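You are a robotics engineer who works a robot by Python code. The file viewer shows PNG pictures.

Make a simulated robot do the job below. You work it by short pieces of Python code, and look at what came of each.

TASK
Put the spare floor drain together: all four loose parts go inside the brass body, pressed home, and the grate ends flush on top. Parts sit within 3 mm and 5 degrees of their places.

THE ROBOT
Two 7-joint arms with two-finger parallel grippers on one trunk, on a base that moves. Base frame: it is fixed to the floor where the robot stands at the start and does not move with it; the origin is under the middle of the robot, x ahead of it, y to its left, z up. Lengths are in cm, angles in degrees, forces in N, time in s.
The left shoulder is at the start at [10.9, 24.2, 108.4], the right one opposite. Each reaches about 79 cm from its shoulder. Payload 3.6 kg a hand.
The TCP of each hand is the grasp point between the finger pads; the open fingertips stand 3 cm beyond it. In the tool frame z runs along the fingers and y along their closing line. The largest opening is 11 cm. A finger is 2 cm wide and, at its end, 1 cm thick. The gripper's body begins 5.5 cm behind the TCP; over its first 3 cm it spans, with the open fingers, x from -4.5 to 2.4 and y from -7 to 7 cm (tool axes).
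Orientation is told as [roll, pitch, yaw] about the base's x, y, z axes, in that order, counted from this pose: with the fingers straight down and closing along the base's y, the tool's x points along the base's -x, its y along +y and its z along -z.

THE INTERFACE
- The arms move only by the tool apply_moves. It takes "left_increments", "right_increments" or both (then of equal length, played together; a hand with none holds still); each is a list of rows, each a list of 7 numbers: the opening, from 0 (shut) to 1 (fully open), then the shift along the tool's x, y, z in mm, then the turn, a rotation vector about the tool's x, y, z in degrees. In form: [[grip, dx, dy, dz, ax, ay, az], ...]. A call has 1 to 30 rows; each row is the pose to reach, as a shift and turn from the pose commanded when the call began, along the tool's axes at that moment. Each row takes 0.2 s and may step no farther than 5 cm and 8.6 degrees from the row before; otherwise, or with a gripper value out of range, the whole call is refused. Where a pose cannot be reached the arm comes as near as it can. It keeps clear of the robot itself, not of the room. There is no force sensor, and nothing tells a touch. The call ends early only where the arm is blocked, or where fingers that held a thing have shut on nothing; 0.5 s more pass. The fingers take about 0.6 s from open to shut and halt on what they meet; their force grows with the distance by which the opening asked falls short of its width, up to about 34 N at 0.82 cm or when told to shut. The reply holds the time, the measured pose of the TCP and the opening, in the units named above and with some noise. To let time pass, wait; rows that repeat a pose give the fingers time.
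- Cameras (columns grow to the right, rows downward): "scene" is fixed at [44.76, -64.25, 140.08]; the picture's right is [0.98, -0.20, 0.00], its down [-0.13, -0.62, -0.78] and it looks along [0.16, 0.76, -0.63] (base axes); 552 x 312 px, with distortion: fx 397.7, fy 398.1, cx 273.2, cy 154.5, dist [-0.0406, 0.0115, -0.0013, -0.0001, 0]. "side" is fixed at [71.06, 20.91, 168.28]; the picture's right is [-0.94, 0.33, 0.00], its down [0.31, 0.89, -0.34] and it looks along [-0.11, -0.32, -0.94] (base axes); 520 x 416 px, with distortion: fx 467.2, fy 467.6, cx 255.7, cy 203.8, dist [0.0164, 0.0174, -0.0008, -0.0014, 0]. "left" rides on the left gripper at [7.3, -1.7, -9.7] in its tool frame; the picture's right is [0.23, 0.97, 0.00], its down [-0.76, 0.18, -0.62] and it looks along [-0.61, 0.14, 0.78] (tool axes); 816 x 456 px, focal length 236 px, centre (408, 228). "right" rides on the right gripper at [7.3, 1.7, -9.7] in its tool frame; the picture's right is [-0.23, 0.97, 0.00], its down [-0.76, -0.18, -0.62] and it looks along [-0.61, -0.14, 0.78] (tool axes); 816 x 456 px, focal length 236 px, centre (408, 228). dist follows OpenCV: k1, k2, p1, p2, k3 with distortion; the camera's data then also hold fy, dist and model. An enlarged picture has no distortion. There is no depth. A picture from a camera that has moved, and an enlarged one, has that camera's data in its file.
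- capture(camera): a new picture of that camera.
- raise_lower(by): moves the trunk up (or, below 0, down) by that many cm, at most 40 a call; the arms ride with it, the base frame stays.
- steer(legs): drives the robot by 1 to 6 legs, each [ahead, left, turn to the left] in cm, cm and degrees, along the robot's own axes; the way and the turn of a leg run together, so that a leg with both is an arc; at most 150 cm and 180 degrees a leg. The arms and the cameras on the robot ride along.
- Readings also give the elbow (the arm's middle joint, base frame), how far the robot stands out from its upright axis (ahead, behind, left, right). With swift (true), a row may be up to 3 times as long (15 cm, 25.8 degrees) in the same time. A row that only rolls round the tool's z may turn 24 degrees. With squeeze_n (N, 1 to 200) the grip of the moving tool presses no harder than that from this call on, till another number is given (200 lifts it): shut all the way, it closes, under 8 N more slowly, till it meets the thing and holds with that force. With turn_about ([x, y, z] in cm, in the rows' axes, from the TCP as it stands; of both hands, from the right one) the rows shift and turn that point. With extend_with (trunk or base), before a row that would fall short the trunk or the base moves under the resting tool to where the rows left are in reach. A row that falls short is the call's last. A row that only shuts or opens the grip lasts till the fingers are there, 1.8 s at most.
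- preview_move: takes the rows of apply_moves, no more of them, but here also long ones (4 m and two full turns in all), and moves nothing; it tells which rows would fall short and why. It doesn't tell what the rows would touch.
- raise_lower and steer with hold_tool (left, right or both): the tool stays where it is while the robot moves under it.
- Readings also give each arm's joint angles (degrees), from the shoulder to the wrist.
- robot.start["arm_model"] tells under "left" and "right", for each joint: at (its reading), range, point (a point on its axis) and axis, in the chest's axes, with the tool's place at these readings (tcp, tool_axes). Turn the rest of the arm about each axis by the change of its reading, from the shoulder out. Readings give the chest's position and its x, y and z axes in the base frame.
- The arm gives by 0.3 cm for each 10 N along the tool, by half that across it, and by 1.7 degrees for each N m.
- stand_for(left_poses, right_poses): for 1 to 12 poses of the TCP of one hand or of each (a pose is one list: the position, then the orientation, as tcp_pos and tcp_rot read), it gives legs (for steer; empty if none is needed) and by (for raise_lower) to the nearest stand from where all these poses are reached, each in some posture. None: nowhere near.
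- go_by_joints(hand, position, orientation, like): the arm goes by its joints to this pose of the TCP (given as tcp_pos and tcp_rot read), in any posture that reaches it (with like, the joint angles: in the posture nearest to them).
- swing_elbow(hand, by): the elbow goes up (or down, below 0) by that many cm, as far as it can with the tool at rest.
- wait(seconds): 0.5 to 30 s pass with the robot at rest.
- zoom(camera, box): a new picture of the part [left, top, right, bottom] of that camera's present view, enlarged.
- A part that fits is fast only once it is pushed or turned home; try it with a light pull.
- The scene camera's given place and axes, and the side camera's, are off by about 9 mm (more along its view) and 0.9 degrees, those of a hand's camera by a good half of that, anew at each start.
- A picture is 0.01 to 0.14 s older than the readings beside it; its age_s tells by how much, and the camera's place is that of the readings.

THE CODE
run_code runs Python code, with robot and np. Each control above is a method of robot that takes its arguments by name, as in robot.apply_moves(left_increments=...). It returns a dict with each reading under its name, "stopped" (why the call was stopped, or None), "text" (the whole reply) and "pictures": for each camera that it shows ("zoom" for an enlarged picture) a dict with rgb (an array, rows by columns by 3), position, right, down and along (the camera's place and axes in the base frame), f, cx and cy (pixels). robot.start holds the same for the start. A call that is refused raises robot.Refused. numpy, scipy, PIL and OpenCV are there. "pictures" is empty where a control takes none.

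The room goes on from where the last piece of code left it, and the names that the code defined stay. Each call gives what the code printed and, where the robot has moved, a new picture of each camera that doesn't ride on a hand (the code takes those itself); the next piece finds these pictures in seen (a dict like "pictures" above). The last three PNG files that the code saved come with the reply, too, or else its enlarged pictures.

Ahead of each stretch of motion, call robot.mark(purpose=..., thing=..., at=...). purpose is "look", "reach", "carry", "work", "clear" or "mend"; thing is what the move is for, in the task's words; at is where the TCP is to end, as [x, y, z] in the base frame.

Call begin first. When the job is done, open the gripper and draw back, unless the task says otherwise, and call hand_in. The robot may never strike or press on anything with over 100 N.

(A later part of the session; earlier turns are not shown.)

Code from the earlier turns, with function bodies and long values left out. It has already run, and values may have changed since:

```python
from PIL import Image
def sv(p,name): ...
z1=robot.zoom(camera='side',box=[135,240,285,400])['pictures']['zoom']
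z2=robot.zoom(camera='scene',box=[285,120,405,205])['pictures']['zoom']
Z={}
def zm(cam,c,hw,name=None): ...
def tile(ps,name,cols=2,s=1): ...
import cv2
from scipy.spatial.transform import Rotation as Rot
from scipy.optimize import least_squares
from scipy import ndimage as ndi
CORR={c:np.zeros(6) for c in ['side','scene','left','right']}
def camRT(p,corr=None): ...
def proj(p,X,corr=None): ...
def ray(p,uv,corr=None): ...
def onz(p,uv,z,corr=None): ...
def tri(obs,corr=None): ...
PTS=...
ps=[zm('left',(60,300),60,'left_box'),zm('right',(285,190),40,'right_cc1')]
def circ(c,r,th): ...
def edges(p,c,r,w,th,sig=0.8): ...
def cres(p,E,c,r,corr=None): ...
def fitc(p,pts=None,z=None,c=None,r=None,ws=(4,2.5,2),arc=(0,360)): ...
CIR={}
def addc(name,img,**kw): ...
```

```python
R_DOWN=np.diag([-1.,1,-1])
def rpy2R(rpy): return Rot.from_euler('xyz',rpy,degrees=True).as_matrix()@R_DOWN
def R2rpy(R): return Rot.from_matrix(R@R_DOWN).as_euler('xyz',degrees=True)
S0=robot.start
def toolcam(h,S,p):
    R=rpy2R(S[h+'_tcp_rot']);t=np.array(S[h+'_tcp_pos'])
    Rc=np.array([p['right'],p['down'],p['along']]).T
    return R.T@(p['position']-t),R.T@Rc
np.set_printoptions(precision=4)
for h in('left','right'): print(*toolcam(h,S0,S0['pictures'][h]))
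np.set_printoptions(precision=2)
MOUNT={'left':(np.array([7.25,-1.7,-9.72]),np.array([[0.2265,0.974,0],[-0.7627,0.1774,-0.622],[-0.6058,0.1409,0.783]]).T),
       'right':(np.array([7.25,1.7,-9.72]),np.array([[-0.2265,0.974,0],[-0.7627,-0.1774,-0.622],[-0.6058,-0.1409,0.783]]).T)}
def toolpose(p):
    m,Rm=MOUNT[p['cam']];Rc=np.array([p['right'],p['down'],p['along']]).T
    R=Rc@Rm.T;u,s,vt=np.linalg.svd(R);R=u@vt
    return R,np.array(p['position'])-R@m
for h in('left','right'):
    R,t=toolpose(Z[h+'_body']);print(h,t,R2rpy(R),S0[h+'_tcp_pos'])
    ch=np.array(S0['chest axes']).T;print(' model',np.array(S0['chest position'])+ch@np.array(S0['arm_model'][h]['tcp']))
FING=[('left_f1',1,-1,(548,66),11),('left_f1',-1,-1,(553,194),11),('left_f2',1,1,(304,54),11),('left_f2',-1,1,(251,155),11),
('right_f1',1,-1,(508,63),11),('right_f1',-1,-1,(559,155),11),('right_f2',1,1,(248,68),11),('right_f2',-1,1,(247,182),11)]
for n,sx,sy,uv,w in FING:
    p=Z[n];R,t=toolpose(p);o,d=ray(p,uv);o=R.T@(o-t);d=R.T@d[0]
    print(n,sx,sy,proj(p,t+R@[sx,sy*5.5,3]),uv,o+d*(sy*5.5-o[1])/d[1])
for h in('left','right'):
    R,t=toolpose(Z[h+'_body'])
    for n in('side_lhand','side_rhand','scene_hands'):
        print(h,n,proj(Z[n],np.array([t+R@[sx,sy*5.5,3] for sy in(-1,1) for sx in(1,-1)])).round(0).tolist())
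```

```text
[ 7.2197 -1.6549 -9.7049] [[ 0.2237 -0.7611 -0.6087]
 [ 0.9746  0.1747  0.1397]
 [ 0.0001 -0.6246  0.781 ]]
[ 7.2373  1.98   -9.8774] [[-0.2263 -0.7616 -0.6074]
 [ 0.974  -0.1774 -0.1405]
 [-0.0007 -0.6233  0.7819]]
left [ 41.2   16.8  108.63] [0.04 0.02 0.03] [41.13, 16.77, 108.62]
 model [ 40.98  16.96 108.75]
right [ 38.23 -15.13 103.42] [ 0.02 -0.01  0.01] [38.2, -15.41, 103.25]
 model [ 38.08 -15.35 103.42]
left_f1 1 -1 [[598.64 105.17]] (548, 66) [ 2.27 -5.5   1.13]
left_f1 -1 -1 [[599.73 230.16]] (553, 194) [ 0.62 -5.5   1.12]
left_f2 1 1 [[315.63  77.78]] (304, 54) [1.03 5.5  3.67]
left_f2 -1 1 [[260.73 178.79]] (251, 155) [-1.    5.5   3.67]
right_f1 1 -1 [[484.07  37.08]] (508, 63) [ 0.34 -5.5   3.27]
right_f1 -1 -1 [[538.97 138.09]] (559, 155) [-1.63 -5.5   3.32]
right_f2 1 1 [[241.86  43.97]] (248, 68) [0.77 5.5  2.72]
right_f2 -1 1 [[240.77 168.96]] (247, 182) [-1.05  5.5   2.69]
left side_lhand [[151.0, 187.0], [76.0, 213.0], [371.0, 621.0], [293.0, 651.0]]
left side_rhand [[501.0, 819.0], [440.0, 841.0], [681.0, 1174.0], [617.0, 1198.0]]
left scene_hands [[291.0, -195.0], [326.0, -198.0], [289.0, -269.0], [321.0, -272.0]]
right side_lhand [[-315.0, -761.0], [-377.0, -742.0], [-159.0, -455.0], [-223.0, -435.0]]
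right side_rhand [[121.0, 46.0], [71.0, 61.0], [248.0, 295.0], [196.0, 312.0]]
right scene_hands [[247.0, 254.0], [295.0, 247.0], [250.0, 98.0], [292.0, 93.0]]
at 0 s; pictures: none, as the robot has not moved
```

```python
for k in('grate','white','blue','green'): PTS.pop(k,None)
PTS['bluepost']=[('side_blue',(251,200)),('scene_blue',(274,120))]
PTS['greenpost']=[('side_green',(260,206)),('scene_green',(271,123.5))]
PTS['cc1']=[('side_cc1',(260,177)),('right_cc1',(326,241))]
PTS['red']=[('left_shelf',(492,297)),('right_shelf',(494.5,248))]
PTS['sh1']=[('left_box',(148,288)),('scene_box',(187,111)),('side_box',(316,197))]
PTS['sh2']=[('left_box',(220,237)),('scene_box',(176,132))]
PTS['sh3']=[('left_box',(443,340)),('scene_box',(137,7)),('side_box',(319,300))]
PTS['noz1']=[('scene_box',(367,189)),('side_box',(217,81))]
PTS['noz2']=[('scene_box',(270,16)),('side_box',(219,236))]
FEXT=[('side_rhand','right_body',(-1,5.5,3),(178,358)),('side_rhand','right_body',(-1,-5.5,3),(56,109)),('side_lhand','left_body',(-1,-5.5,3),(54,254)),('scene_hands','right_body',(0,-6.2,2.9),(278,297))]
SAMEZ=[['A','B','C','D','body']]
EST={k:tri(o)[0] for k,o in PTS.items()}
CE={'blue':[81.7,2.8,77.2,2.33],'green':[82.15,14.2,75.5,2.83],'white':[73,12.8,79.2,2.85],'grate':[72.2,4.3,76,3],'body':[64,-22.5,82.7,3.05]}
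CE={k:np.array(v) for k,v in CE.items()}
FG=np.array([1.,3.,0.])
def BA(show=True):
    global FG
    cams=list(CORR);pn=list(PTS);cn=[k for k in CE if k in CIR]
    for k in pn:
        if k not in EST: EST[k]=tri(PTS[k])[0]
    x0=np.concatenate([CORR[c] for c in cams]+[EST[k] for k in pn]+[CE[k] for k in cn]+[FG])
    def un(x):
        i=0;co={};P={};C={}
        for c in cams: co[c]=x[i:i+6];i+=6
        for k in pn: P[k]=x[i:i+3];i+=3
        for k in cn: C[k]=x[i:i+4];i+=4
        return co,P,C,x[i:]
    def f(x,det=False):
        co,P,C,fg=un(x);r={}
        for c in cams:
            s=np.array([.5,.5,.9,.55,.55,.55])*(0.6 if c in('left','right') else 1);r['pr'+c]=co[c]/s
        r['fg']=(fg-[1,3,0])/[.1,.1,.1]
        for k in pn:
            for n,uv in PTS[k]: r[k+n]=(proj(Z[n],P[k],co)[0]-uv)/1.5
        for k in cn:
            for n,E in CIR[k].items():
                E=E[::3];r[k+n]=cres(Z[n],E,C[k][:3],C[k][3],co)/(0.6*np.sqrt(len(E)/4))
        for j,(n,sx,sy,uv,w) in enumerate(FING):
            R,t=toolpose(Z[n]);r['f%d'%j+n]=(proj(Z[n],t+R@[sx*fg[0],sy*(w/2+fg[2]),fg[1]],co)[0]-uv)/2
        for j,(n,h,q,uv) in enumerate(FEXT):
            R,t=toolpose(Z[h]);r['e%d'%j+n]=(proj(Z[n],t+R@q,co)[0]-uv)/4
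        for g in SAMEZ:
            zz=np.array([(P[k] if k in P else C[k])[2] for k in g]);r['z'+g[0]]=(zz-zz.mean())/0.01
        return r if det else np.concatenate(list(r.values()))
    s=least_squares(f,x0,loss='soft_l1',f_scale=2)
    co,P,C,FG=un(s.x);CORR.update(co);EST.update(P);CE.update(C)
    sd=un(np.sqrt(np.diag(np.linalg.inv(s.jac.T@s.jac))))
    if show:
        print('cost',s.cost,len(s.fun),'fg',FG)
        for c in cams: print(c,co[c],sd[0][c])
        for k in pn: print(k,P[k],sd[1][k])
        for k in cn: print(k,C[k].round(3).tolist(),sd[2][k])
        print({k:round(float(np.linalg.norm(v)),1) for k,v in f(s.x,True).items() if np.linalg.norm(v)>1.8})
BA()
```

```text
cost 24.11883361761217 555 fg [0.95 2.99 0.01]
side [-0.05 -0.07 -1.11  0.84  0.22 -0.1 ] [0.24 0.18 0.2  0.12 0.15 0.11]
scene [-0.36 -1.07  0.15  0.23  0.09  0.14] [0.17 0.17 0.22 0.09 0.12 0.13]
left [ 0.23  0.33  0.66 -0.04  0.61 -0.02] [0.03 0.06 0.11 0.11 0.11 0.07]
right [-0.2  -0.3  -0.37 -0.21 -0.15  0.58] [0.06 0.07 0.12 0.13 0.18 0.11]
A [ 57.5  -26.08  83.49] [0.09 0.11 0.12]
B [ 59.61 -16.42  83.49] [0.09 0.08 0.12]
C [ 69.2  -18.49  83.49] [0.11 0.1  0.12]
D [ 67.15 -28.14  83.49] [0.11 0.12 0.12]
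bluepost [80.83  2.23 79.65] [0.14 0.08 0.14]
greenpost [81.3  13.44 78.64] [0.15 0.08 0.15]
cc1 [ 45.44 -40.82  76.54] [0.09 0.19 0.2 ]
red [64.71 19.43 52.43] [0.24 0.12 0.43]
sh1 [ 78.12 -32.74  97.64] [0.13 0.14 0.12]
sh2 [ 78.11 -32.71  96.4 ] [0.13 0.14 0.13]
sh3 [ 79.12 -27.88  97.66] [0.13 0.13 0.12]
noz1 [ 80.43 -38.15  99.48] [0.14 0.16 0.14]
noz2 [ 81.98 -30.8   99.51] [0.14 0.14 0.14]
blue [80.849, 2.213, 79.69, 2.285] [0.14 0.08 0.13 0.01]
green [81.32, 13.444, 78.029, 2.777] [0.15 0.08 0.14 0.01]
white [72.347, 13.001, 80.754, 2.826] [0.13 0.07 0.13 0.01]
grate [71.599, 4.595, 77.805, 2.962] [0.12 0.07 0.13 0.01]
body [63.371, -22.295, 83.495, 3.015] [0.09 0.1  0.12 0.01]
{'prside': 2.0, 'prscene': 2.3, 'prleft': 2.6, 'prright': 2.4}
at 0 s; pictures: none, as the robot has not moved
```

```python
def zr(img,name,pts,lab=''):
    p=Z[img];c=CE[name]
    s=least_squares(lambda v:cres(p,np.array(pts,float),np.r_[c[:2],v[0]],v[1]),[c[2]-1,c[3]*.9])
    print(name,lab,img,'z %.2f depth %.2f r %.2f'%(s.x[0],c[2]-s.x[0],s.x[1]),s.fun.round(1))
def big(n,s=2,g=0.7):
    a=(255*(Z[n]['rgb']/255.)**g).astype(np.uint8)
    return {'rgb':np.array(Image.fromarray(a).resize((a.shape[1]*s,a.shape[0]*s),Image.BICUBIC))}
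tile([big('scene_body2'),big('side_body2')],'a.png',cols=1)
tile([big('scene_white',g=1),big('scene_grate',g=1)],'b.png',cols=1)
tile([big('scene_blue'),big('scene_green')],'c.png',cols=1)
# finger outer profile (left cam f1 / right cam f2), on plane x=+0.9
for n,pts in(('left_f1',[(548,66),(495,53),(455,68),(390,135),(320,138),(260,185),(215,232),(30,372)]),('right_f2',[(248,68),(300,57),(335,68),(388,143),(448,146),(500,195),(530,232),(690,390)])):
    p=Z[n];R,t=toolpose(p);o,d=ray(p,pts);o=R.T@(o-t);d=d@R
    print(o+d*((0.85-o[0])/d[:,0])[:,None])
```

```text
[[ 0.85 -5.59  3.22]
 [ 0.85 -6.28  3.26]
 [ 0.85 -6.51  2.58]
 [ 0.85 -6.42  0.62]
 [ 0.85 -6.97  0.26]
 [ 0.85 -6.98 -0.83]
 [ 0.85 -6.89 -1.71]
 [ 0.85 -6.97 -3.79]]
[[ 0.85  5.57  3.19]
 [ 0.85  6.29  3.18]
 [ 0.85  6.58  2.65]
 [ 0.85  6.43  0.57]
 [ 0.85  6.97  0.25]
 [ 0.85  7.   -0.86]
 [ 0.85  6.95 -1.57]
 [ 0.85  6.98 -3.96]]
at 0 s; pictures: a.png, b.png, c.png
```

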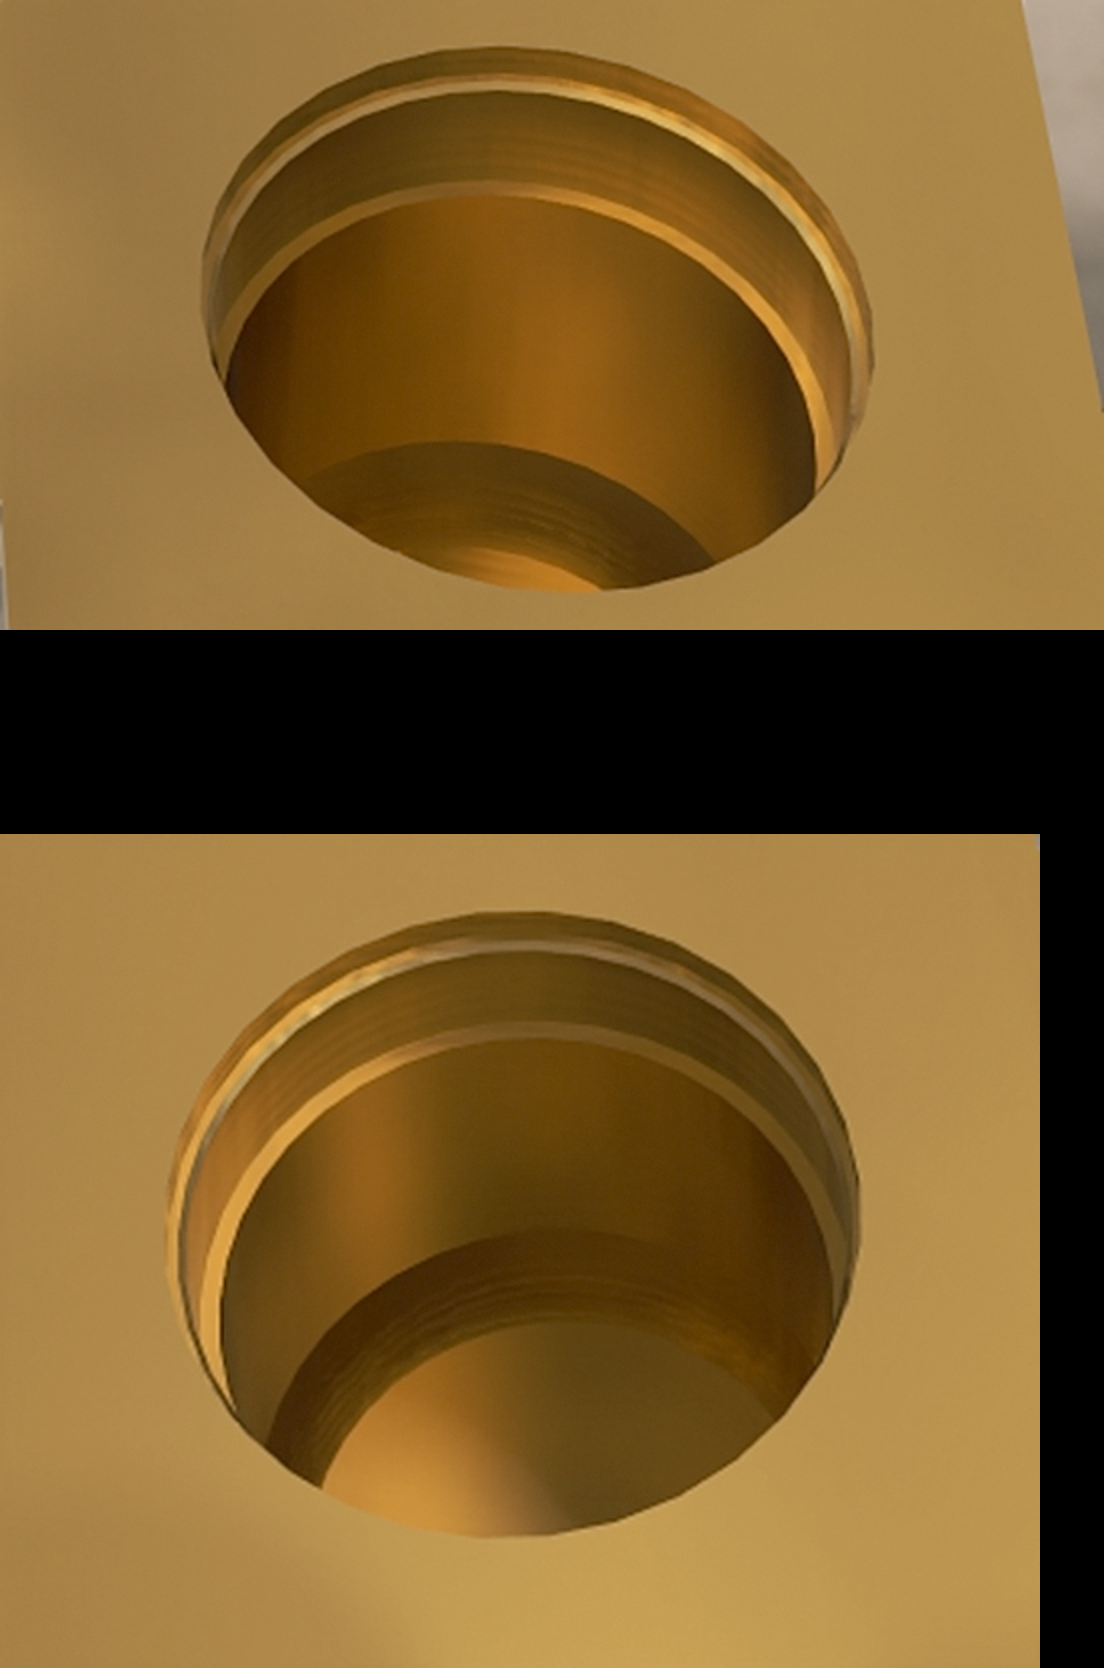

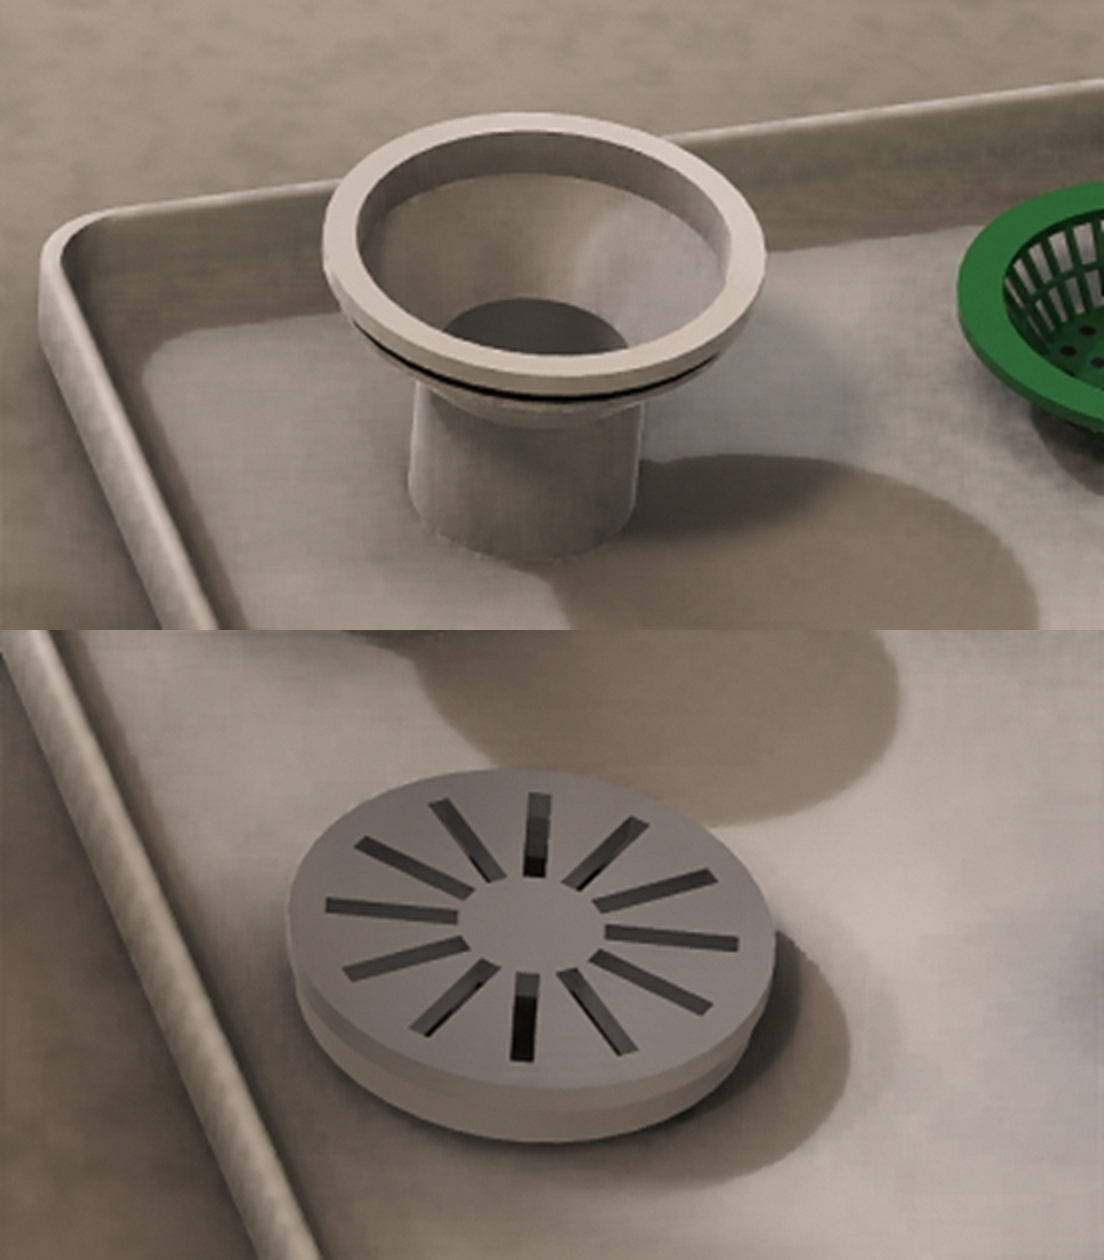

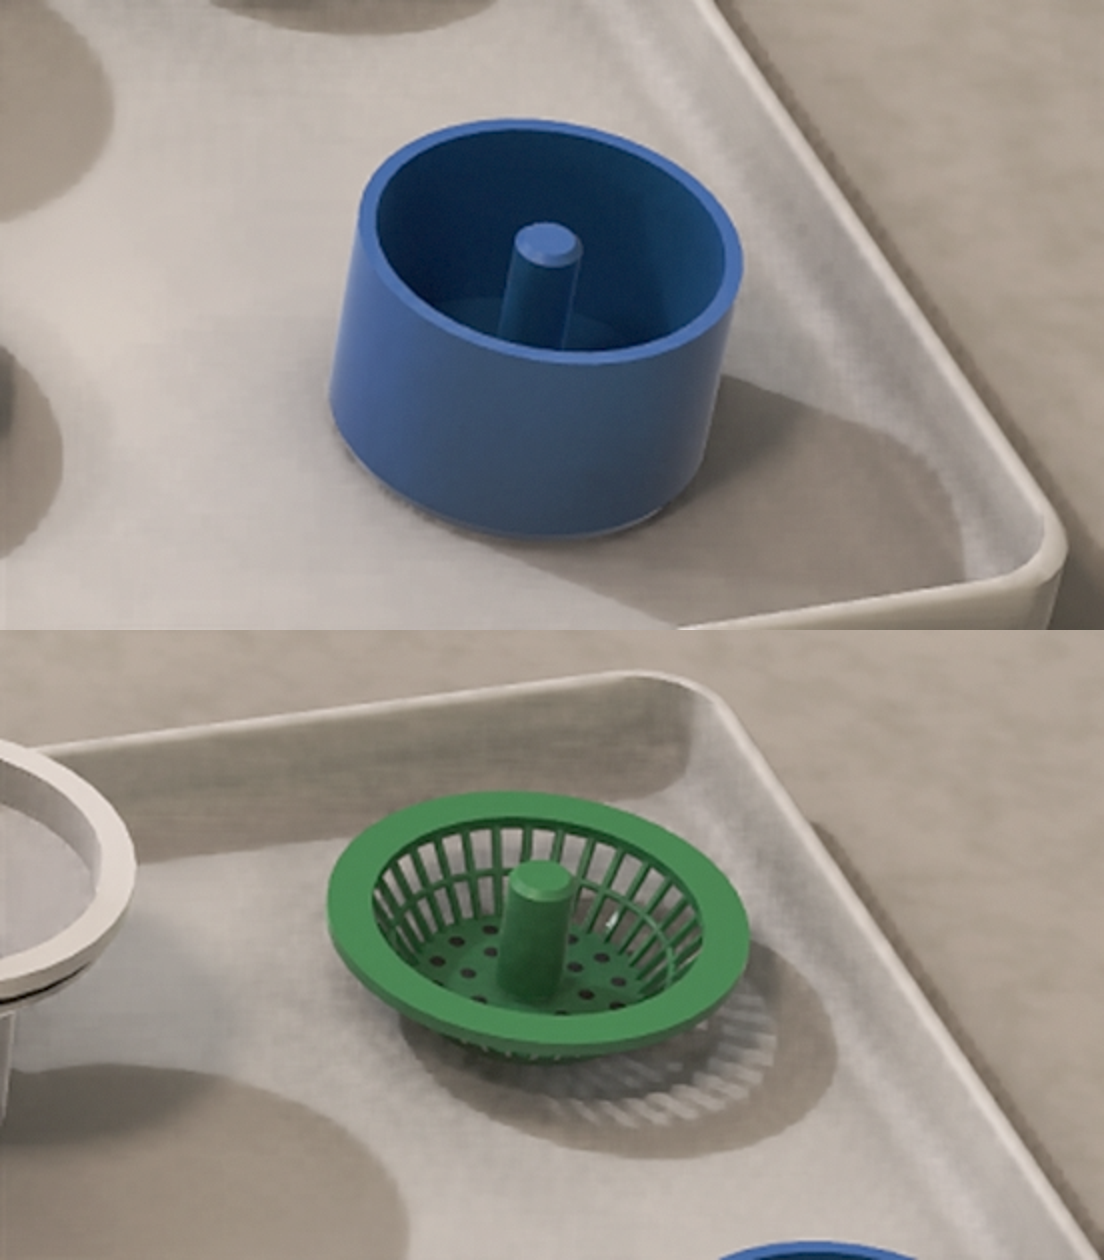

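```python
def h(pts,oy=0): return (np.array(pts,float)-[0,oy])/2-0.25
zr('scene_body2','body',h([(500,91),(300,160),(700,145),(838,320)]),'ledge1 inner')
zr('scene_body2','body',h([(490,180),(300,240),(700,245),(825,410)]),'ledge2 outer')
zr('scene_body2','body',h([(490,196),(300,262),(700,267),(812,450)]),'ledge2 inner')
zr('side_body2','body',h([(530,1038),(220,1310),(830,1270),(300,1130)],834),'ledge2 inner')
zr('side_body2','body',h([(560,1228),(272,1440),(810,1350)],834),'cone top')
zr('scene_body2','body',h([(455,441),(310,476),(710,558)]),'cone top')
zr('side_body2','body',h([(575,1322),(322,1485),(772,1415)],834),'floor')
zr('scene_white','white',h([(356,240),(535,130),(731,255),(550,354)]),'inner rim')
zr('scene_white','white',h([(535,173),(380,225),(710,245)]),'inner rim low')
zr('scene_white','white',h([(535,298),(445,328),(627,343)]),'throat')
zr('scene_white','white',h([(408,490),(525,560),(636,505)]),'bottom')
zr('scene_white','white',h([(550,391),(335,290),(750,315)]),'flange low')
zr('scene_white','white',h([(550,403),(357,328),(715,360)]),'oring low')
zr('scene_grate','grate',h([(540,1111),(292,970),(765,995)],630),'disc low')
zr('scene_grate','grate',h([(540,1142),(300,1010),(745,1040)],630),'skirt low')
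zr('scene_blue','blue',h([(330,400),(550,537),(700,465)]),'bottom')
zr('scene_blue','blue',h([(376,225),(530,129),(727,262),(570,352)]),'inner')
zr('scene_blue','blue',h([(514,243),(582,248),(550,268)]),'post')
zr('scene_green','green',h([(373,905),(520,816),(705,930),(560,1015)],630),'inner')
zr('scene_green','green',h([(560,1053),(335,940),(742,965)],630),'flange low')
zr('scene_green','green',h([(509,882),(575,886),(543,903)],630),'post')
zr('scene_green','green',h([(497,983),(562,988),(530,1003)],630),'post base')
Z['side_tray']=z1;z1['cam']='side';Z['scene_tray']=z2;z2['cam']='scene'
for a,b in[((318,29),(178,277)),((90,106),(452,233)),((168,389),(326,43)),((411,299),(89,74))]:
    print('tray',*tri([('side_tray',a),('scene_tray',b)]))
zm('scene',(470,118),40,'scene_rail')['cam']='scene';zm('side',(97,380),40,'side_rail')['cam']='side'
tile([Z['scene_rail'],Z['side_rail']],'a.png')
```

```text
body ledge1 inner scene_body2 z 83.13 depth 0.37 r 2.79 [ 0.1  1.4 -0.8 -0.7]
body ledge2 outer scene_body2 z 81.75 depth 1.74 r 2.84 [-0.4  1.4 -0.3 -0.7]
body ledge2 inner scene_body2 z 81.72 depth 1.77 r 2.67 [-0.7  0.9  0.2 -0.4]
body ledge2 inner side_body2 z 81.76 depth 1.74 r 2.70 [ 0.4  0.2 -0.  -0.6]
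body cone top side_body2 z 78.09 depth 5.41 r 2.67 [ 0.2  2.5 -2.6]
body cone top scene_body2 z 1628872.42 depth -1628788.93 r 1226732.46 [-20.6   8.4  12.2]
body floor side_body2 z 9382606.95 depth -9382523.45 r 4630414.15 [-39.4  21.1  18.2]
white inner rim scene_white z 80.77 depth -0.01 r 2.40 [-0.5 -0.2  0.6 -0. ]
white inner rim low scene_white z 80.12 depth 0.64 r 2.35 [ 0.1  1.2 -1.3]
white throat scene_white z 78.88 depth 1.87 r 1.27 [ 0.   0.3 -0.3]
white bottom scene_white z 76.70 depth 4.05 r 1.50 [ 0.2 -0.  -0.2]
white flange low scene_white z 80.49 depth 0.26 r 2.81 [-0.   0.2 -0.1]
white oring low scene_white z 80.25 depth 0.51 r 2.73 [-0.   0.5 -0.5]
grate disc low scene_grate z 77.39 depth 0.41 r 2.93 [ 0.2 -0.6  0.4]
grate skirt low scene_grate z 76.76 depth 1.04 r 2.79 [ 0.2 -0.9  0.7]
blue bottom scene_blue z 76.90 depth 2.79 r 2.28 [ 0.5 -0.1 -0.4]
blue inner scene_blue z 79.69 depth -0.00 r 2.09 [ 0.6  0.3 -0.7  0. ]
blue post scene_blue z -75666.29 depth 75745.98 r 92564.61 [-1.7 -5.6  7.3]
green inner scene_green z 78.04 depth -0.01 r 2.19 [ 0.5 -0.  -0.4 -0.2]
green flange low scene_green z 77.83 depth 0.20 r 2.73 [-0.1  0.2 -0.1]
green post scene_green z -45893.63 depth 45971.66 r 62765.95 [-1.8 -4.4  6.2]
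green post base scene_green z 76.90 depth 1.13 r 0.45 [ 1.3 -0.8 -0.6]
tray [67.43 -2.92 77.79] [0.1, 0.1]
tray [85.39 -2.86 77.97] [0.03, 0.03]
tray [85.25 18.13 77.96] [0.01, 0.01]
tray [67.28 18.12 77.86] [0.03, 0.03]
at 0 s; pictures: a.png
```

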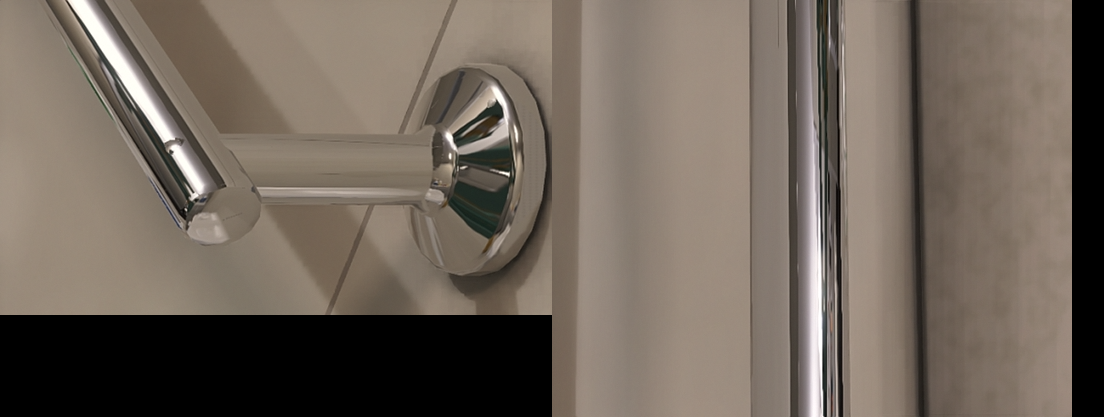

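```python
def zr(img,name,pts,lab='',z0=None,r0=None):
    p=Z[img];c=CE[name]
    s=least_squares(lambda v:cres(p,np.array(pts,float),np.r_[c[:2],v[0]],v[1]),[z0 or c[2]-1,r0 or c[3]*.9])
    print(name,lab,img,'z %.2f depth %.2f r %.2f'%(s.x[0],c[2]-s.x[0],s.x[1]),s.fun.round(1))
zr('side_body2','body',h([(575,1322),(322,1485),(772,1415)],834),'floor',77,2.3)
zr('scene_body2','body',h([(455,441),(310,476),(710,558)]),'cone top',78,2.7)
zr('scene_blue','blue',h([(514,243),(582,248),(550,268)]),'post',79.6,.4)
zr('scene_green','green',h([(509,882),(575,886),(543,903)],630),'post',78.55,.4)
X=tri([('scene_rail',(223,215)),('side_box',(207,310))]);print('rail end',X)
print('rail',onz(Z['side_rail'],(266,200),X[0][2]))
print('wall',onz(Z['side_rail'],[(362,10),(374,400)],76.45),onz(Z['scene_box'],[(45,5),(135,230)],76.45))
print('counter',EST['cc1'],onz(Z['scene_cc2'],[(260,132),(251,312)],76.45))
for yaw in(0,-12,30,-30):
  for hnd in('left','right'):
    P=[[80.85,2.2,81,0,0,yaw],[81.3,13.4,80.3,0,0,yaw],[72.3,13,83,0,0,yaw],[71.6,4.6,80.3,0,0,yaw],[63.4,-22.3,81,0,0,yaw],[63.4,-22.3,93,0,0,yaw],[81.3,13.4,92,0,0,yaw]]
    r=robot.stand_for(**{hnd+'_poses':P});print(yaw,hnd,r['text'])
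```

```text
body floor side_body2 z 76.81 depth 6.69 r 2.35 [ 0.   0.8 -0.9]
body cone top scene_body2 z 77.98 depth 5.51 r 2.67 [ 0.  -0.4  0.4]
blue post scene_blue z 79.57 depth 0.12 r 0.41 [ 0. -0. -0.]
green post scene_green z 78.54 depth -0.51 r 0.43 [-0.1  0.1  0. ]
rail end (array([ 81.78, -22.04, 107.47]), [0.03, 0.03])
rail [[ 89.26  14.77 107.47]]
wall [[94.55  7.4  76.45]
 [96.63 17.69 76.45]] [[ 91.13  -9.29  76.45]
 [ 87.87 -23.95  76.45]]
counter [ 45.44 -40.82  76.54] [[67.21 60.8  76.45]
 [64.81 49.57 76.45]]
0 left legs: [[15.0, -7.5, 0.0], [0.0, 0.0, -15.0]]
by: -10.0
0 right legs: [[30.0, 15.0, 0.0]]
by: 0.0
-12 left legs: [[15.0, -7.5, 0.0], [0.0, 0.0, -15.0]]
by: -10.0
-12 right legs: [[30.0, 15.0, 0.0]]
by: 0.0
30 left legs: [[15.0, -7.5, 0.0], [0.0, 0.0, -15.0]]
by: -10.0
30 right legs: [[30.0, 15.0, 0.0]]
by: 0.0
-30 left legs: [[15.0, -7.5, 0.0], [0.0, 0.0, -15.0]]
by: -10.0
-30 right legs: [[30.0, 15.0, 0.0]]
by: 0.0
at 0 s; pictures: scene, side
```

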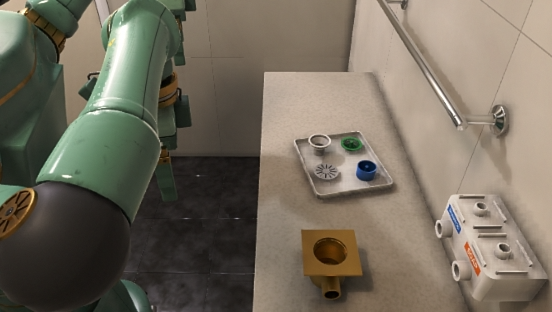

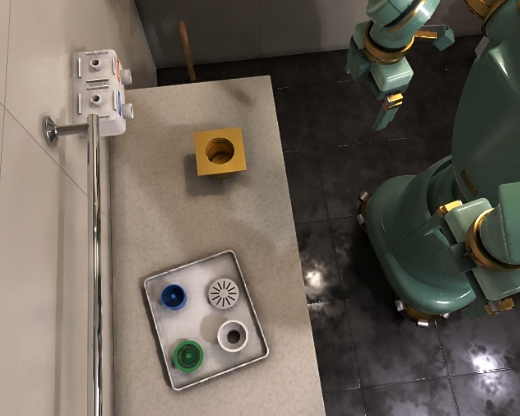

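```python
def zc(cam,c,hw,name):
    p=zm(cam,c,hw,name);p['cam']=cam;return p
ps=[zc('side',(465,235),55,'side_w1'),zc('side',(420,48),60,'side_w2'),zc('scene',(140,58),100,'scene_w'),zc('side',(420,240),100,'side_base')]
def draw(p,pts,col=(255,0,0)):
    a=p['rgb'].copy()
    for u in proj(p,pts):
        if np.all(abs(u)<5000): cv2.circle(a,(int(round(u[0])),int(round(u[1]))),1,col,-1)
    q=dict(p);q['rgb']=a;return q
def sph(p,c,r):
    d=c-camRT(p)[1];d/=np.linalg.norm(d);a=np.cross(d,[1,0,0]);a/=np.linalg.norm(a);b=np.cross(d,a);th=np.linspace(0,6.28,50)
    return c+r*(np.outer(np.cos(th),a)+np.outer(np.sin(th),b))
wl=np.array([41.2,16.8,127.7]);wr=np.array([38.2,-15.2,122.4])
ps=[draw(p,np.r_[sph(p,wl,5),sph(p,wr,5),[wl],[wr]]) for p in ps]
tile(ps,'a.png')
sc=dict(S0['pictures']['scene'],cam='scene');sd=dict(S0['pictures']['side'],cam='side')
UV=np.array([[.978,-.209],[.209,.978]])
print('far wall',onz(sc,[(220,156)],0)[:,:2]@UV.T,'right wall',onz(sd,[(250,62)],0)[:,:2]@UV.T)
print('base',onz(sd,[(360,200),(366,240),(380,280),(400,312),(425,323)],8),onz(sd,[(366,215),(372,255),(392,296)],25))
```

```text
far wall [[ 25.77 121.07]] right wall [[ 50.59 -92.83]]
base [[ 13.68 -24.1    8.  ]
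 [ 17.87  -9.29   8.  ]
 [ 19.17   5.54   8.  ]
 [ 17.34  17.77   8.  ]
 [ 10.95  23.87   8.  ]] [[ 20.01 -13.86  25.  ]
 [ 23.71  -0.93  25.  ]
 [ 23.24  12.93  25.  ]]
at 0 s; pictures: a.png
```

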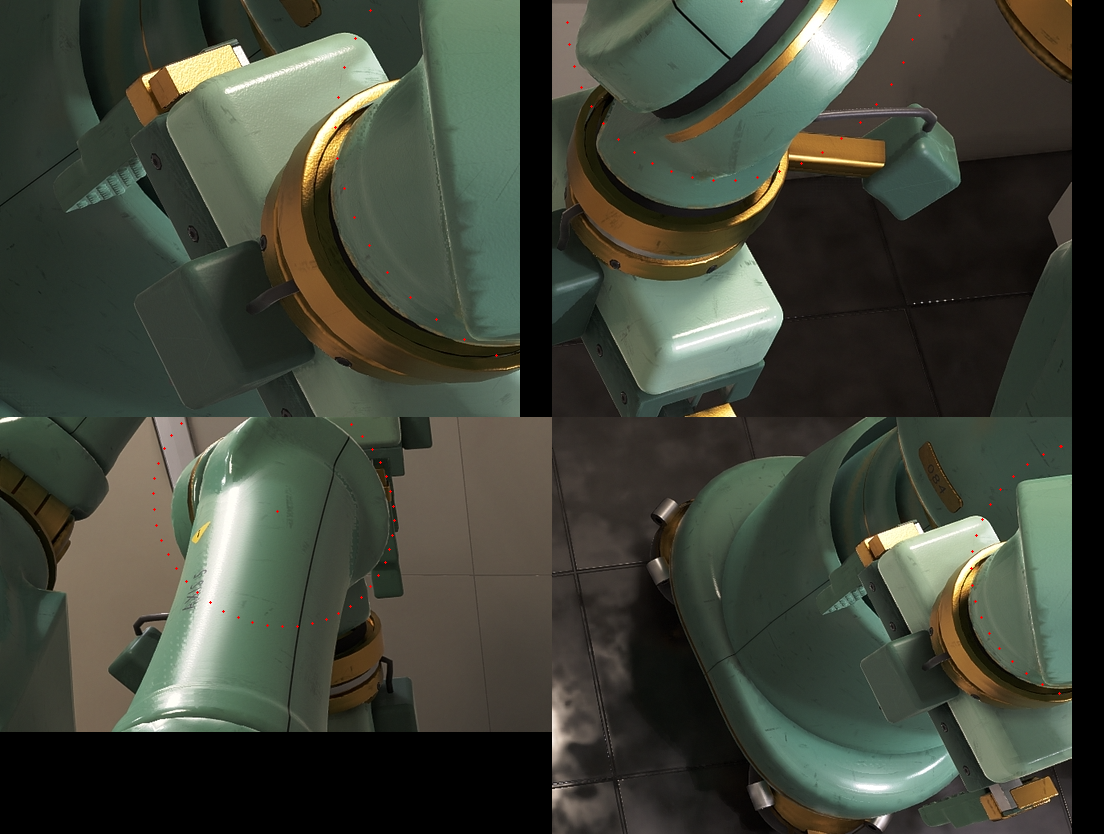

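```python
robot.mark(purpose='reach',thing='blue cup (loose drain part)',at=[80.85,2.2,81.2])
S=robot.steer(legs=[[22,20,0]]);print(S['text'])
def cap(name,cam='right'):
    p=robot.capture(camera=cam)['pictures'][cam];p['cam']=cam;Z[name]=p;return p
p=cap('r1');sv(p,'a.png');R,t=toolpose(p);print(t,R2rpy(R))
p=cap('r1b');R,t=toolpose(p);print(t,R2rpy(R))
p=cap('l1','left');sv(p,'b.png');R,t=toolpose(p);print(t,R2rpy(R))
```

```text
clock: 3.8
left_tcp_pos: [63.04, 36.69, 108.7]
left_tcp_rot: [0.0, 0.2, 0.2]
left_grip_width: 11.0
left_joint angles: [142.5, 43.5, -96.5, 116.7, 163.0, -117.5, 112.8]
left_elbow: [52.16, 63.15, 123.1]
right_tcp_pos: [60.0, 4.48, 103.2]
right_tcp_rot: [0.0, 0.1, 0.1]
right_grip_width: 10.99
right_joint angles: [128.1, 43.7, -86.2, 127.5, -103.3, 117.1, -133.7]
right_elbow: [55.24, -24.15, 118.26]
trunk travel left (down, up): [-20.2, 56.1]
robot x, y, heading: [21.93, 19.67, -0.1]
stands out: [46.8, 29.5, 50.0, 49.9]
chest position: [30.87, 19.78, 108.9]
chest axes: [[0.9683, 0.0007, -0.25], [-0.0008, 1.0, -0.0002], [0.25, 0.0004, 0.9683]]
[ 59.99   4.64 103.52] [-0.09  0.12  0.13]
[ 59.99   4.64 103.52] [-0.09  0.12  0.13]
[ 63.01  36.64 108.7 ] [ 0.12 -0.01  0.03]
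at 4 s; pictures: scene, side, a.png, b.png
```

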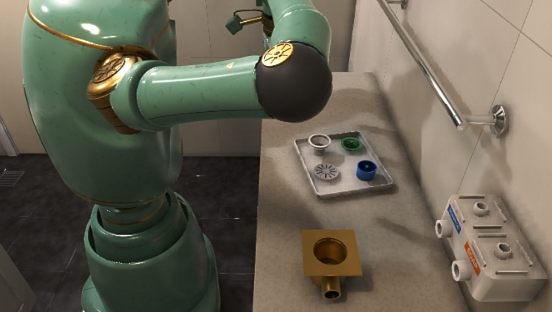

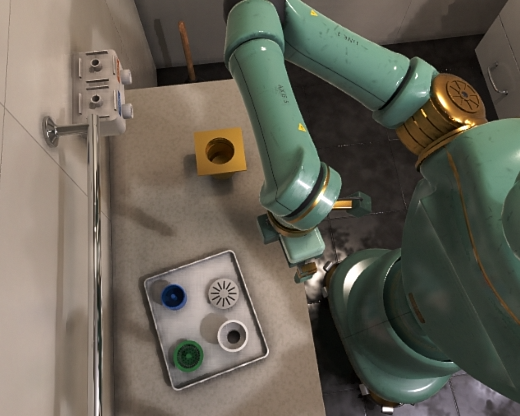

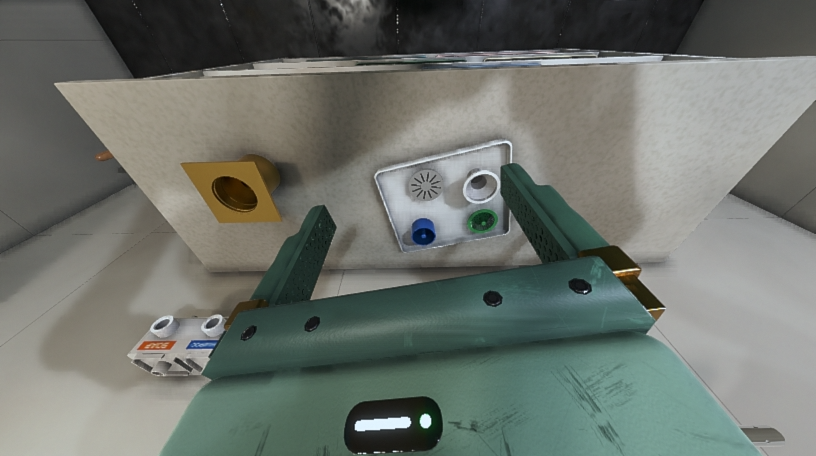

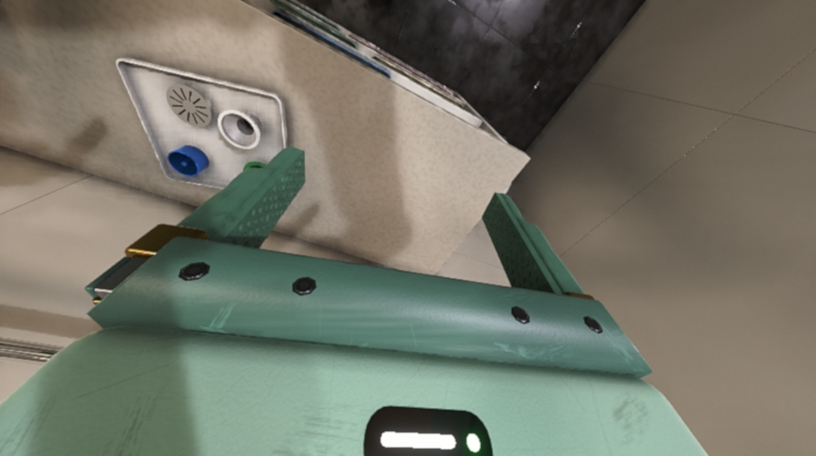

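```python
def zat(full,X,hw,name):
    uv=proj(Z[full],X)[0];return zc(Z[full]['cam'],uv,hw,name)
def ov(p,items,n=60):
    for c in items: p=draw(p,circ(c[:3],c[3],np.linspace(0,2*np.pi,n,endpoint=False)))
    return p
zc('right',(455,205),75,'r1_tray');zc('right',(232,190),68,'r1_body');zc('left',(212,130),88,'l1_tray')
tile([ov(Z[n],CE.values()) for n in('r1_tray','r1_body','l1_tray')],'a.png',cols=1)
```

```text
at 4 s; pictures: a.png
```

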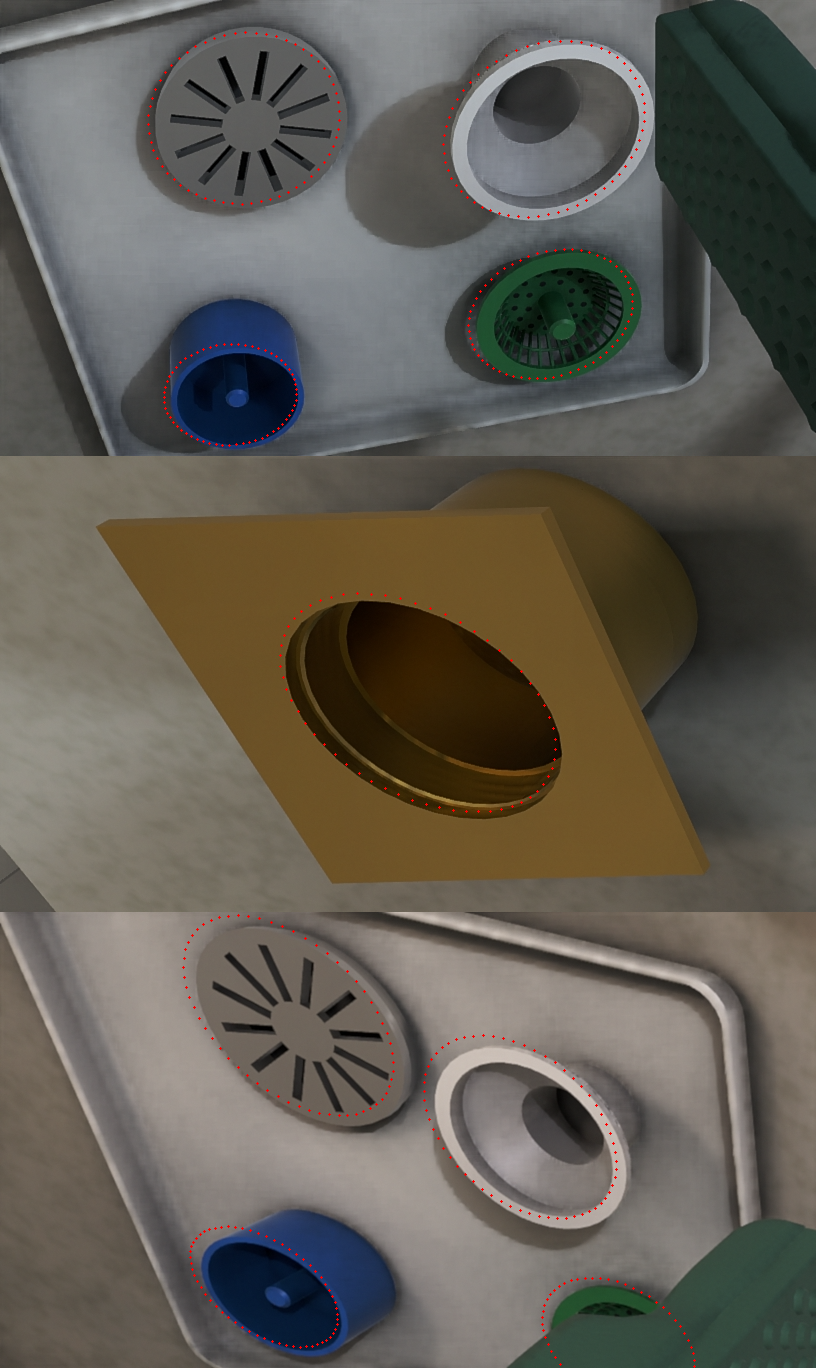

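```python
def pkey(p): return 'P%s%.2f_%.2f_%.2f'%(p['cam'][0],*p['position']) if p['cam'] in('left','right') else None
def camRT(p,corr=None):
    corr=CORR if corr is None else corr
    if '_R' not in p:
        u,s,vt=np.linalg.svd(np.array([p['right'],p['down'],p['along']]).T);p['_R']=u@vt;p['_k']=pkey(p)
    R=p['_R'];c=corr[p['cam']]
    t=np.array(p['position'])+R@c[:3];R=R@cv2.Rodrigues(np.radians(c[3:]))[0]
    if p['_k'] in corr:
        n=corr[p['_k']];R=cv2.Rodrigues(np.radians(n[3:]))[0]@R;t=t+n[:3]
    return R,t
def intool(p):
    # same picture, with the tool at the origin, fingers down, yaw 0
    m,Rm=MOUNT[p['cam']];R=R_DOWN@Rm
    q={k:p[k] for k in('rgb','f','cx','cy','cam')};u,s,vt=np.linalg.svd(R)
    q.update(position=R_DOWN@m,right=R[:,0],down=R[:,1],along=R[:,2],_R=u@vt,_k=None);return q
def BA(show=True):
    global FG
    for n in [n for o in PTS.values() for n,_ in o]+[n for o in CIR.values() for n in o]:
        k=pkey(Z[n])
        if k and k not in CORR: CORR[k]=np.zeros(6)
    cams=list(CORR);pn=list(PTS);cn=[k for k in CE if k in CIR]
    for k in pn:
        if k not in EST: EST[k]=tri(PTS[k])[0]
    x0=np.concatenate([CORR[c] for c in cams]+[EST[k] for k in pn]+[CE[k] for k in cn]+[FG])
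    FT={n:intool(Z[n]) for n,*_ in FING}
    def un(x):
        i=0;co={};P={};C={}
        for c in cams: co[c]=x[i:i+6];i+=6
        for k in pn: P[k]=x[i:i+3];i+=3
        for k in cn: C[k]=x[i:i+4];i+=4
        return co,P,C,x[i:]
    def f(x,det=False):
        co,P,C,fg=un(x);r={}
        for c in cams:
            s=np.array([.5,.5,.9,.55,.55,.55])*(0.6 if c in('left','right') else 1)
            if c[0]=='P': s=0.1
            r['pr'+c]=co[c]/s
        r['fg']=(fg-[1,3,0])/[.1,.1,.05]
        for k in pn:
            for n,uv in PTS[k]: r[k+n]=(proj(Z[n],P[k],co)[0]-uv)/1.2
        for k in cn:
            for n,E in CIR[k].items():
                E=E[::3];r[k+n]=cres(Z[n],E,C[k][:3],C[k][3],co)/(0.6*np.sqrt(len(E)/4))
        for j,(n,sx,sy,uv,w) in enumerate(FING):
            r['f%d'%j+n]=(proj(FT[n],R_DOWN@[sx*fg[0],sy*(w/2+fg[2]),fg[1]],co)[0]-uv)/2
        for j,(n,h,q,uv) in enumerate(FEXT):
            R,t=toolpose(Z[h]);r['e%d'%j+n]=(proj(Z[n],t+co[pkey(Z[h])][:3]+R@q,co)[0]-uv)/4
        for g in SAMEZ:
            zz=np.array([(P[k] if k in P else C[k])[2] for k in g]);r['z'+g[0]]=(zz-zz.mean())/0.01
        return r if det else np.concatenate(list(r.values()))
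    s=least_squares(f,x0,loss='soft_l1',f_scale=2,max_nfev=12)
    co,P,C,FG=un(s.x);CORR.update(co);EST.update(P);CE.update(C)
    sd=un(np.sqrt(np.diag(np.linalg.inv(s.jac.T@s.jac))))
    if show:
        print('cost',s.cost,len(s.fun),'fg',FG)
        for c in cams: print(c,co[c],sd[0][c])
        for k in ('bluepost','greenpost','cc1'): print(k,P[k],sd[1][k])
        for k in cn: print(k,C[k].round(3).tolist(),sd[2][k])
        print({k:round(float(np.linalg.norm(v)),1) for k,v in f(s.x,True).items() if np.linalg.norm(v)>1.8})
addc('blue','r1_tray',pts=[(170,398),(236,347),(304,396),(238,449)],z=79.7)
addc('green','r1_tray',pts=[(476,335),(570,250),(640,300),(545,380)],z=78)
addc('white','r1_tray',pts=[(455,155),(575,43),(654,115),(535,220)],z=80.75,ws=(2.5,2))
addc('grate','r1_tray',pts=[(155,125),(255,34),(346,120),(250,208)],z=77.8,ws=(2.5,2))
addc('body','r1_body',pts=[(286,212),(365,145),(562,296),(480,363)],z=83.5)
addc('white','l1_tray',pts=[(434,185),(490,135),(627,265),(570,317)],z=80.75)
addc('grate','l1_tray',pts=[(196,62),(245,16),(406,165),(355,215)],z=77.8)
addc('blue','l1_tray',pts=[(201,353),(240,326),(349,412),(310,443)],z=79.7)
for k,uv in dict(A=(96,71),B=(538,59),C=(704,418),D=(333,427)).items(): PTS[k].append(('r1_body',uv))
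PTS['bluepost'].append(('r1_tray',(236.5,398)));PTS['greenpost'].append(('r1_tray',(563,329)))
import time;t0=time.time();BA();print(time.time()-t0)
```

```text
blue r1_tray [81.07  2.42 79.7 ] 2.302 (89, 0.21)
green r1_tray [81.55 13.72 78.  ] 2.797 (75, 0.22)
white r1_tray [72.52 13.25 80.75] 2.842 (84, 0.28)
grate r1_tray [71.79  4.78 77.8 ] 2.976 (76, 0.31)
body r1_body [ 63.57 -22.29  83.5 ] 3.036 (90, 0.22)
white l1_tray [72.65 13.26 80.75] 2.837 (88, 0.14)
grate l1_tray [71.89  4.85 77.8 ] 2.968 (70, 0.29)
blue l1_tray [81.15  2.47 79.7 ] 2.294 (77, 0.16)
cost 35.92777504197801 810 fg [0.95 2.99 0.01]
side [-0.14 -0.1  -1.54  0.77  0.18 -0.11] [0.21 0.17 0.2  0.11 0.14 0.1 ]
scene [-0.24 -1.11 -0.14  0.25  0.09  0.12] [0.17 0.16 0.23 0.09 0.1  0.11]
left [ 0.24  0.32  0.64 -0.09  0.58 -0.07] [0.04 0.06 0.09 0.12 0.12 0.09]
right [-0.19 -0.32 -0.37 -0.29 -0.2   0.61] [0.04 0.06 0.1  0.12 0.13 0.1 ]
Pl33.95_15.09_118.35 [-0.01  0.07  0.08  0.08 -0.04  0.03] [0.07 0.07 0.07 0.09 0.09 0.08]
Pr30.98_-13.43_113.14 [ 0.05  0.    0.   -0.02 -0.02  0.06] [0.08 0.08 0.08 0.08 0.08 0.08]
Pr52.76_6.34_113.25 [ 0.04 -0.05 -0.11  0.01 -0.02 -0.08] [0.07 0.07 0.07 0.08 0.08 0.08]
Pl55.76_34.92_118.41 [-0.08 -0.04 -0.02 -0.04  0.05 -0.03] [0.08 0.09 0.08 0.09 0.09 0.08]
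bluepost [81.09  2.32 79.62] [0.12 0.09 0.14]
greenpost [81.56 13.6  78.61] [0.13 0.09 0.15]
cc1 [ 45.58 -40.89  76.5 ] [0.11 0.18 0.18]
blue [81.111, 2.305, 79.664, 2.297] [0.12 0.09 0.14 0.01]
green [81.583, 13.59, 77.999, 2.791] [0.13 0.09 0.14 0.01]
white [72.565, 13.138, 80.737, 2.839] [0.11 0.07 0.13 0.01]
grate [71.819, 4.695, 77.772, 2.975] [0.11 0.08 0.14 0.01]
body [63.555, -22.318, 83.468, 3.029] [0.1  0.11 0.13 0.01]
{'prside': 2.3, 'prscene': 2.3, 'prleft': 2.5, 'prright': 2.6}
4.430757999420166
at 4 s; pictures: none, as the robot has not moved
```

```python
from scipy.interpolate import PchipInterpolator
RA=tri([('scene_rail',(223,215)),('side_box',(207,310))])[0];RB=onz(Z['side_rail'],(266,200),RA[2])[0];RD=(RB-RA)/np.linalg.norm(RB-RA)
def railgap(t,R):
    w=t-19.1*R[:,2]-RA;return np.linalg.norm(w-RD*(w@RD))-5.9
CMD=dict(t=np.array([60.0,4.55,103.38]),rpy=np.array([0.,0.03,0.03]),w=11.)
def plan(way,v=16,n=None,rad=3.0):
    # way: list of (pos, rpy or None, width or None); corners are rounded
    K=[np.r_[CMD['t'],CMD['rpy'],CMD['w']]]
    for t,r,w in way: K.append(np.r_[t,K[-1][3:6] if r is None else r,K[-1][6] if w is None else w])
    K=np.array(K);D=[K[0]]
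    for i in range(1,len(K)-1):
        la=np.linalg.norm((K[i]-K[i-1])[:3]);lb=np.linalg.norm((K[i+1]-K[i])[:3])
        a=K[i]+(K[i-1]-K[i])*min(.5,rad/la);b=K[i]+(K[i+1]-K[i])*min(.5,rad/lb)
        for s in np.linspace(0,1,15): D.append((1-s)**2*a+2*s*(1-s)*K[i]+s*s*b)
    D=np.array(D+[K[-1]]);d=np.diff(D,axis=0)
    L=np.r_[0,np.cumsum(np.sqrt((d[:,:3]**2).sum(1)+((d[:,3:6]*.4)**2).sum(1))+1e-9)]
    n=n or int(min(30,max(3,np.ceil(L[-1]/v/.2+2))))
    s=(1-np.cos(np.pi*np.arange(1,n+1)/n))/2*L[-1]
    return np.stack([np.interp(s,L,D[:,j]) for j in range(7)],1)
def rows(Q):
    R0=rpy2R(CMD['rpy'])
    return [[float(np.clip(q[6]/11,0,1)),*map(float,10*R0.T@(q[:3]-CMD['t'])),*map(float,Rot.from_matrix(R0.T@rpy2R(q[3:6])).as_rotvec(degrees=True))] for q in Q]
def prev(Q):
    print('rail gap',min(railgap(q[:3],rpy2R(q[3:6])) for q in Q),len(Q));print(robot.preview_move(right_increments=rows(Q))['text'])
LOG=[]
def go(Q,name=None,**kw):
    global S
    S=robot.apply_moves(right_increments=rows(Q),**kw);q=Q[-1]
    CMD.update(t=q[:3].copy(),rpy=q[3:6].copy(),w=q[6])
    p=cap(name or 'last');R,t=toolpose(p);LOG.append((name,q.copy(),np.array(S['right_tcp_pos']),t))
    print('stopped',S['stopped'],'| cmd',q,'| read',S['right_tcp_pos'],S['right_tcp_rot'],S['right_grip_width'],'| cam',t,R2rpy(R),'| t',S['clock'])
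    print('  joints',S['right_joint angles'],'elbow',S['right_elbow'],'chest',S['chest position'])
    if S['stopped']: print(S['text'])
    return p
Q=plan([([75.5,2.7,85.6],[0,0,0],1.35),([81.1,2.3,83.7],None,None)],rad=6)
print(Q);prev(Q)
```

```text
[[ 60.33   4.51 103.     0.     0.03   0.03  10.8 ]
 [ 61.29   4.4  101.9    0.     0.03   0.03  10.2 ]
 [ 62.82   4.21 100.14   0.     0.02   0.02   9.24]
 [ 64.82   3.98  97.86   0.     0.02   0.02   8.  ]
 [ 67.14   3.7   95.19   0.     0.02   0.02   6.56]
 [ 69.63   3.4   92.33   0.     0.01   0.01   5.  ]
 [ 72.13   3.1   89.48   0.     0.01   0.01   3.46]
 [ 74.63   2.83  86.99   0.     0.     0.     2.19]
 [ 77.08   2.6   85.2    0.     0.     0.     1.46]
 [ 79.24   2.43  84.33   0.     0.     0.     1.35]
 [ 80.63   2.33  83.86   0.     0.     0.     1.35]
 [ 81.1    2.3   83.7    0.     0.     0.     1.35]]
rail gap 1.5833117947033077 12
every row is in reach
at 4 s; pictures: scene, side
```

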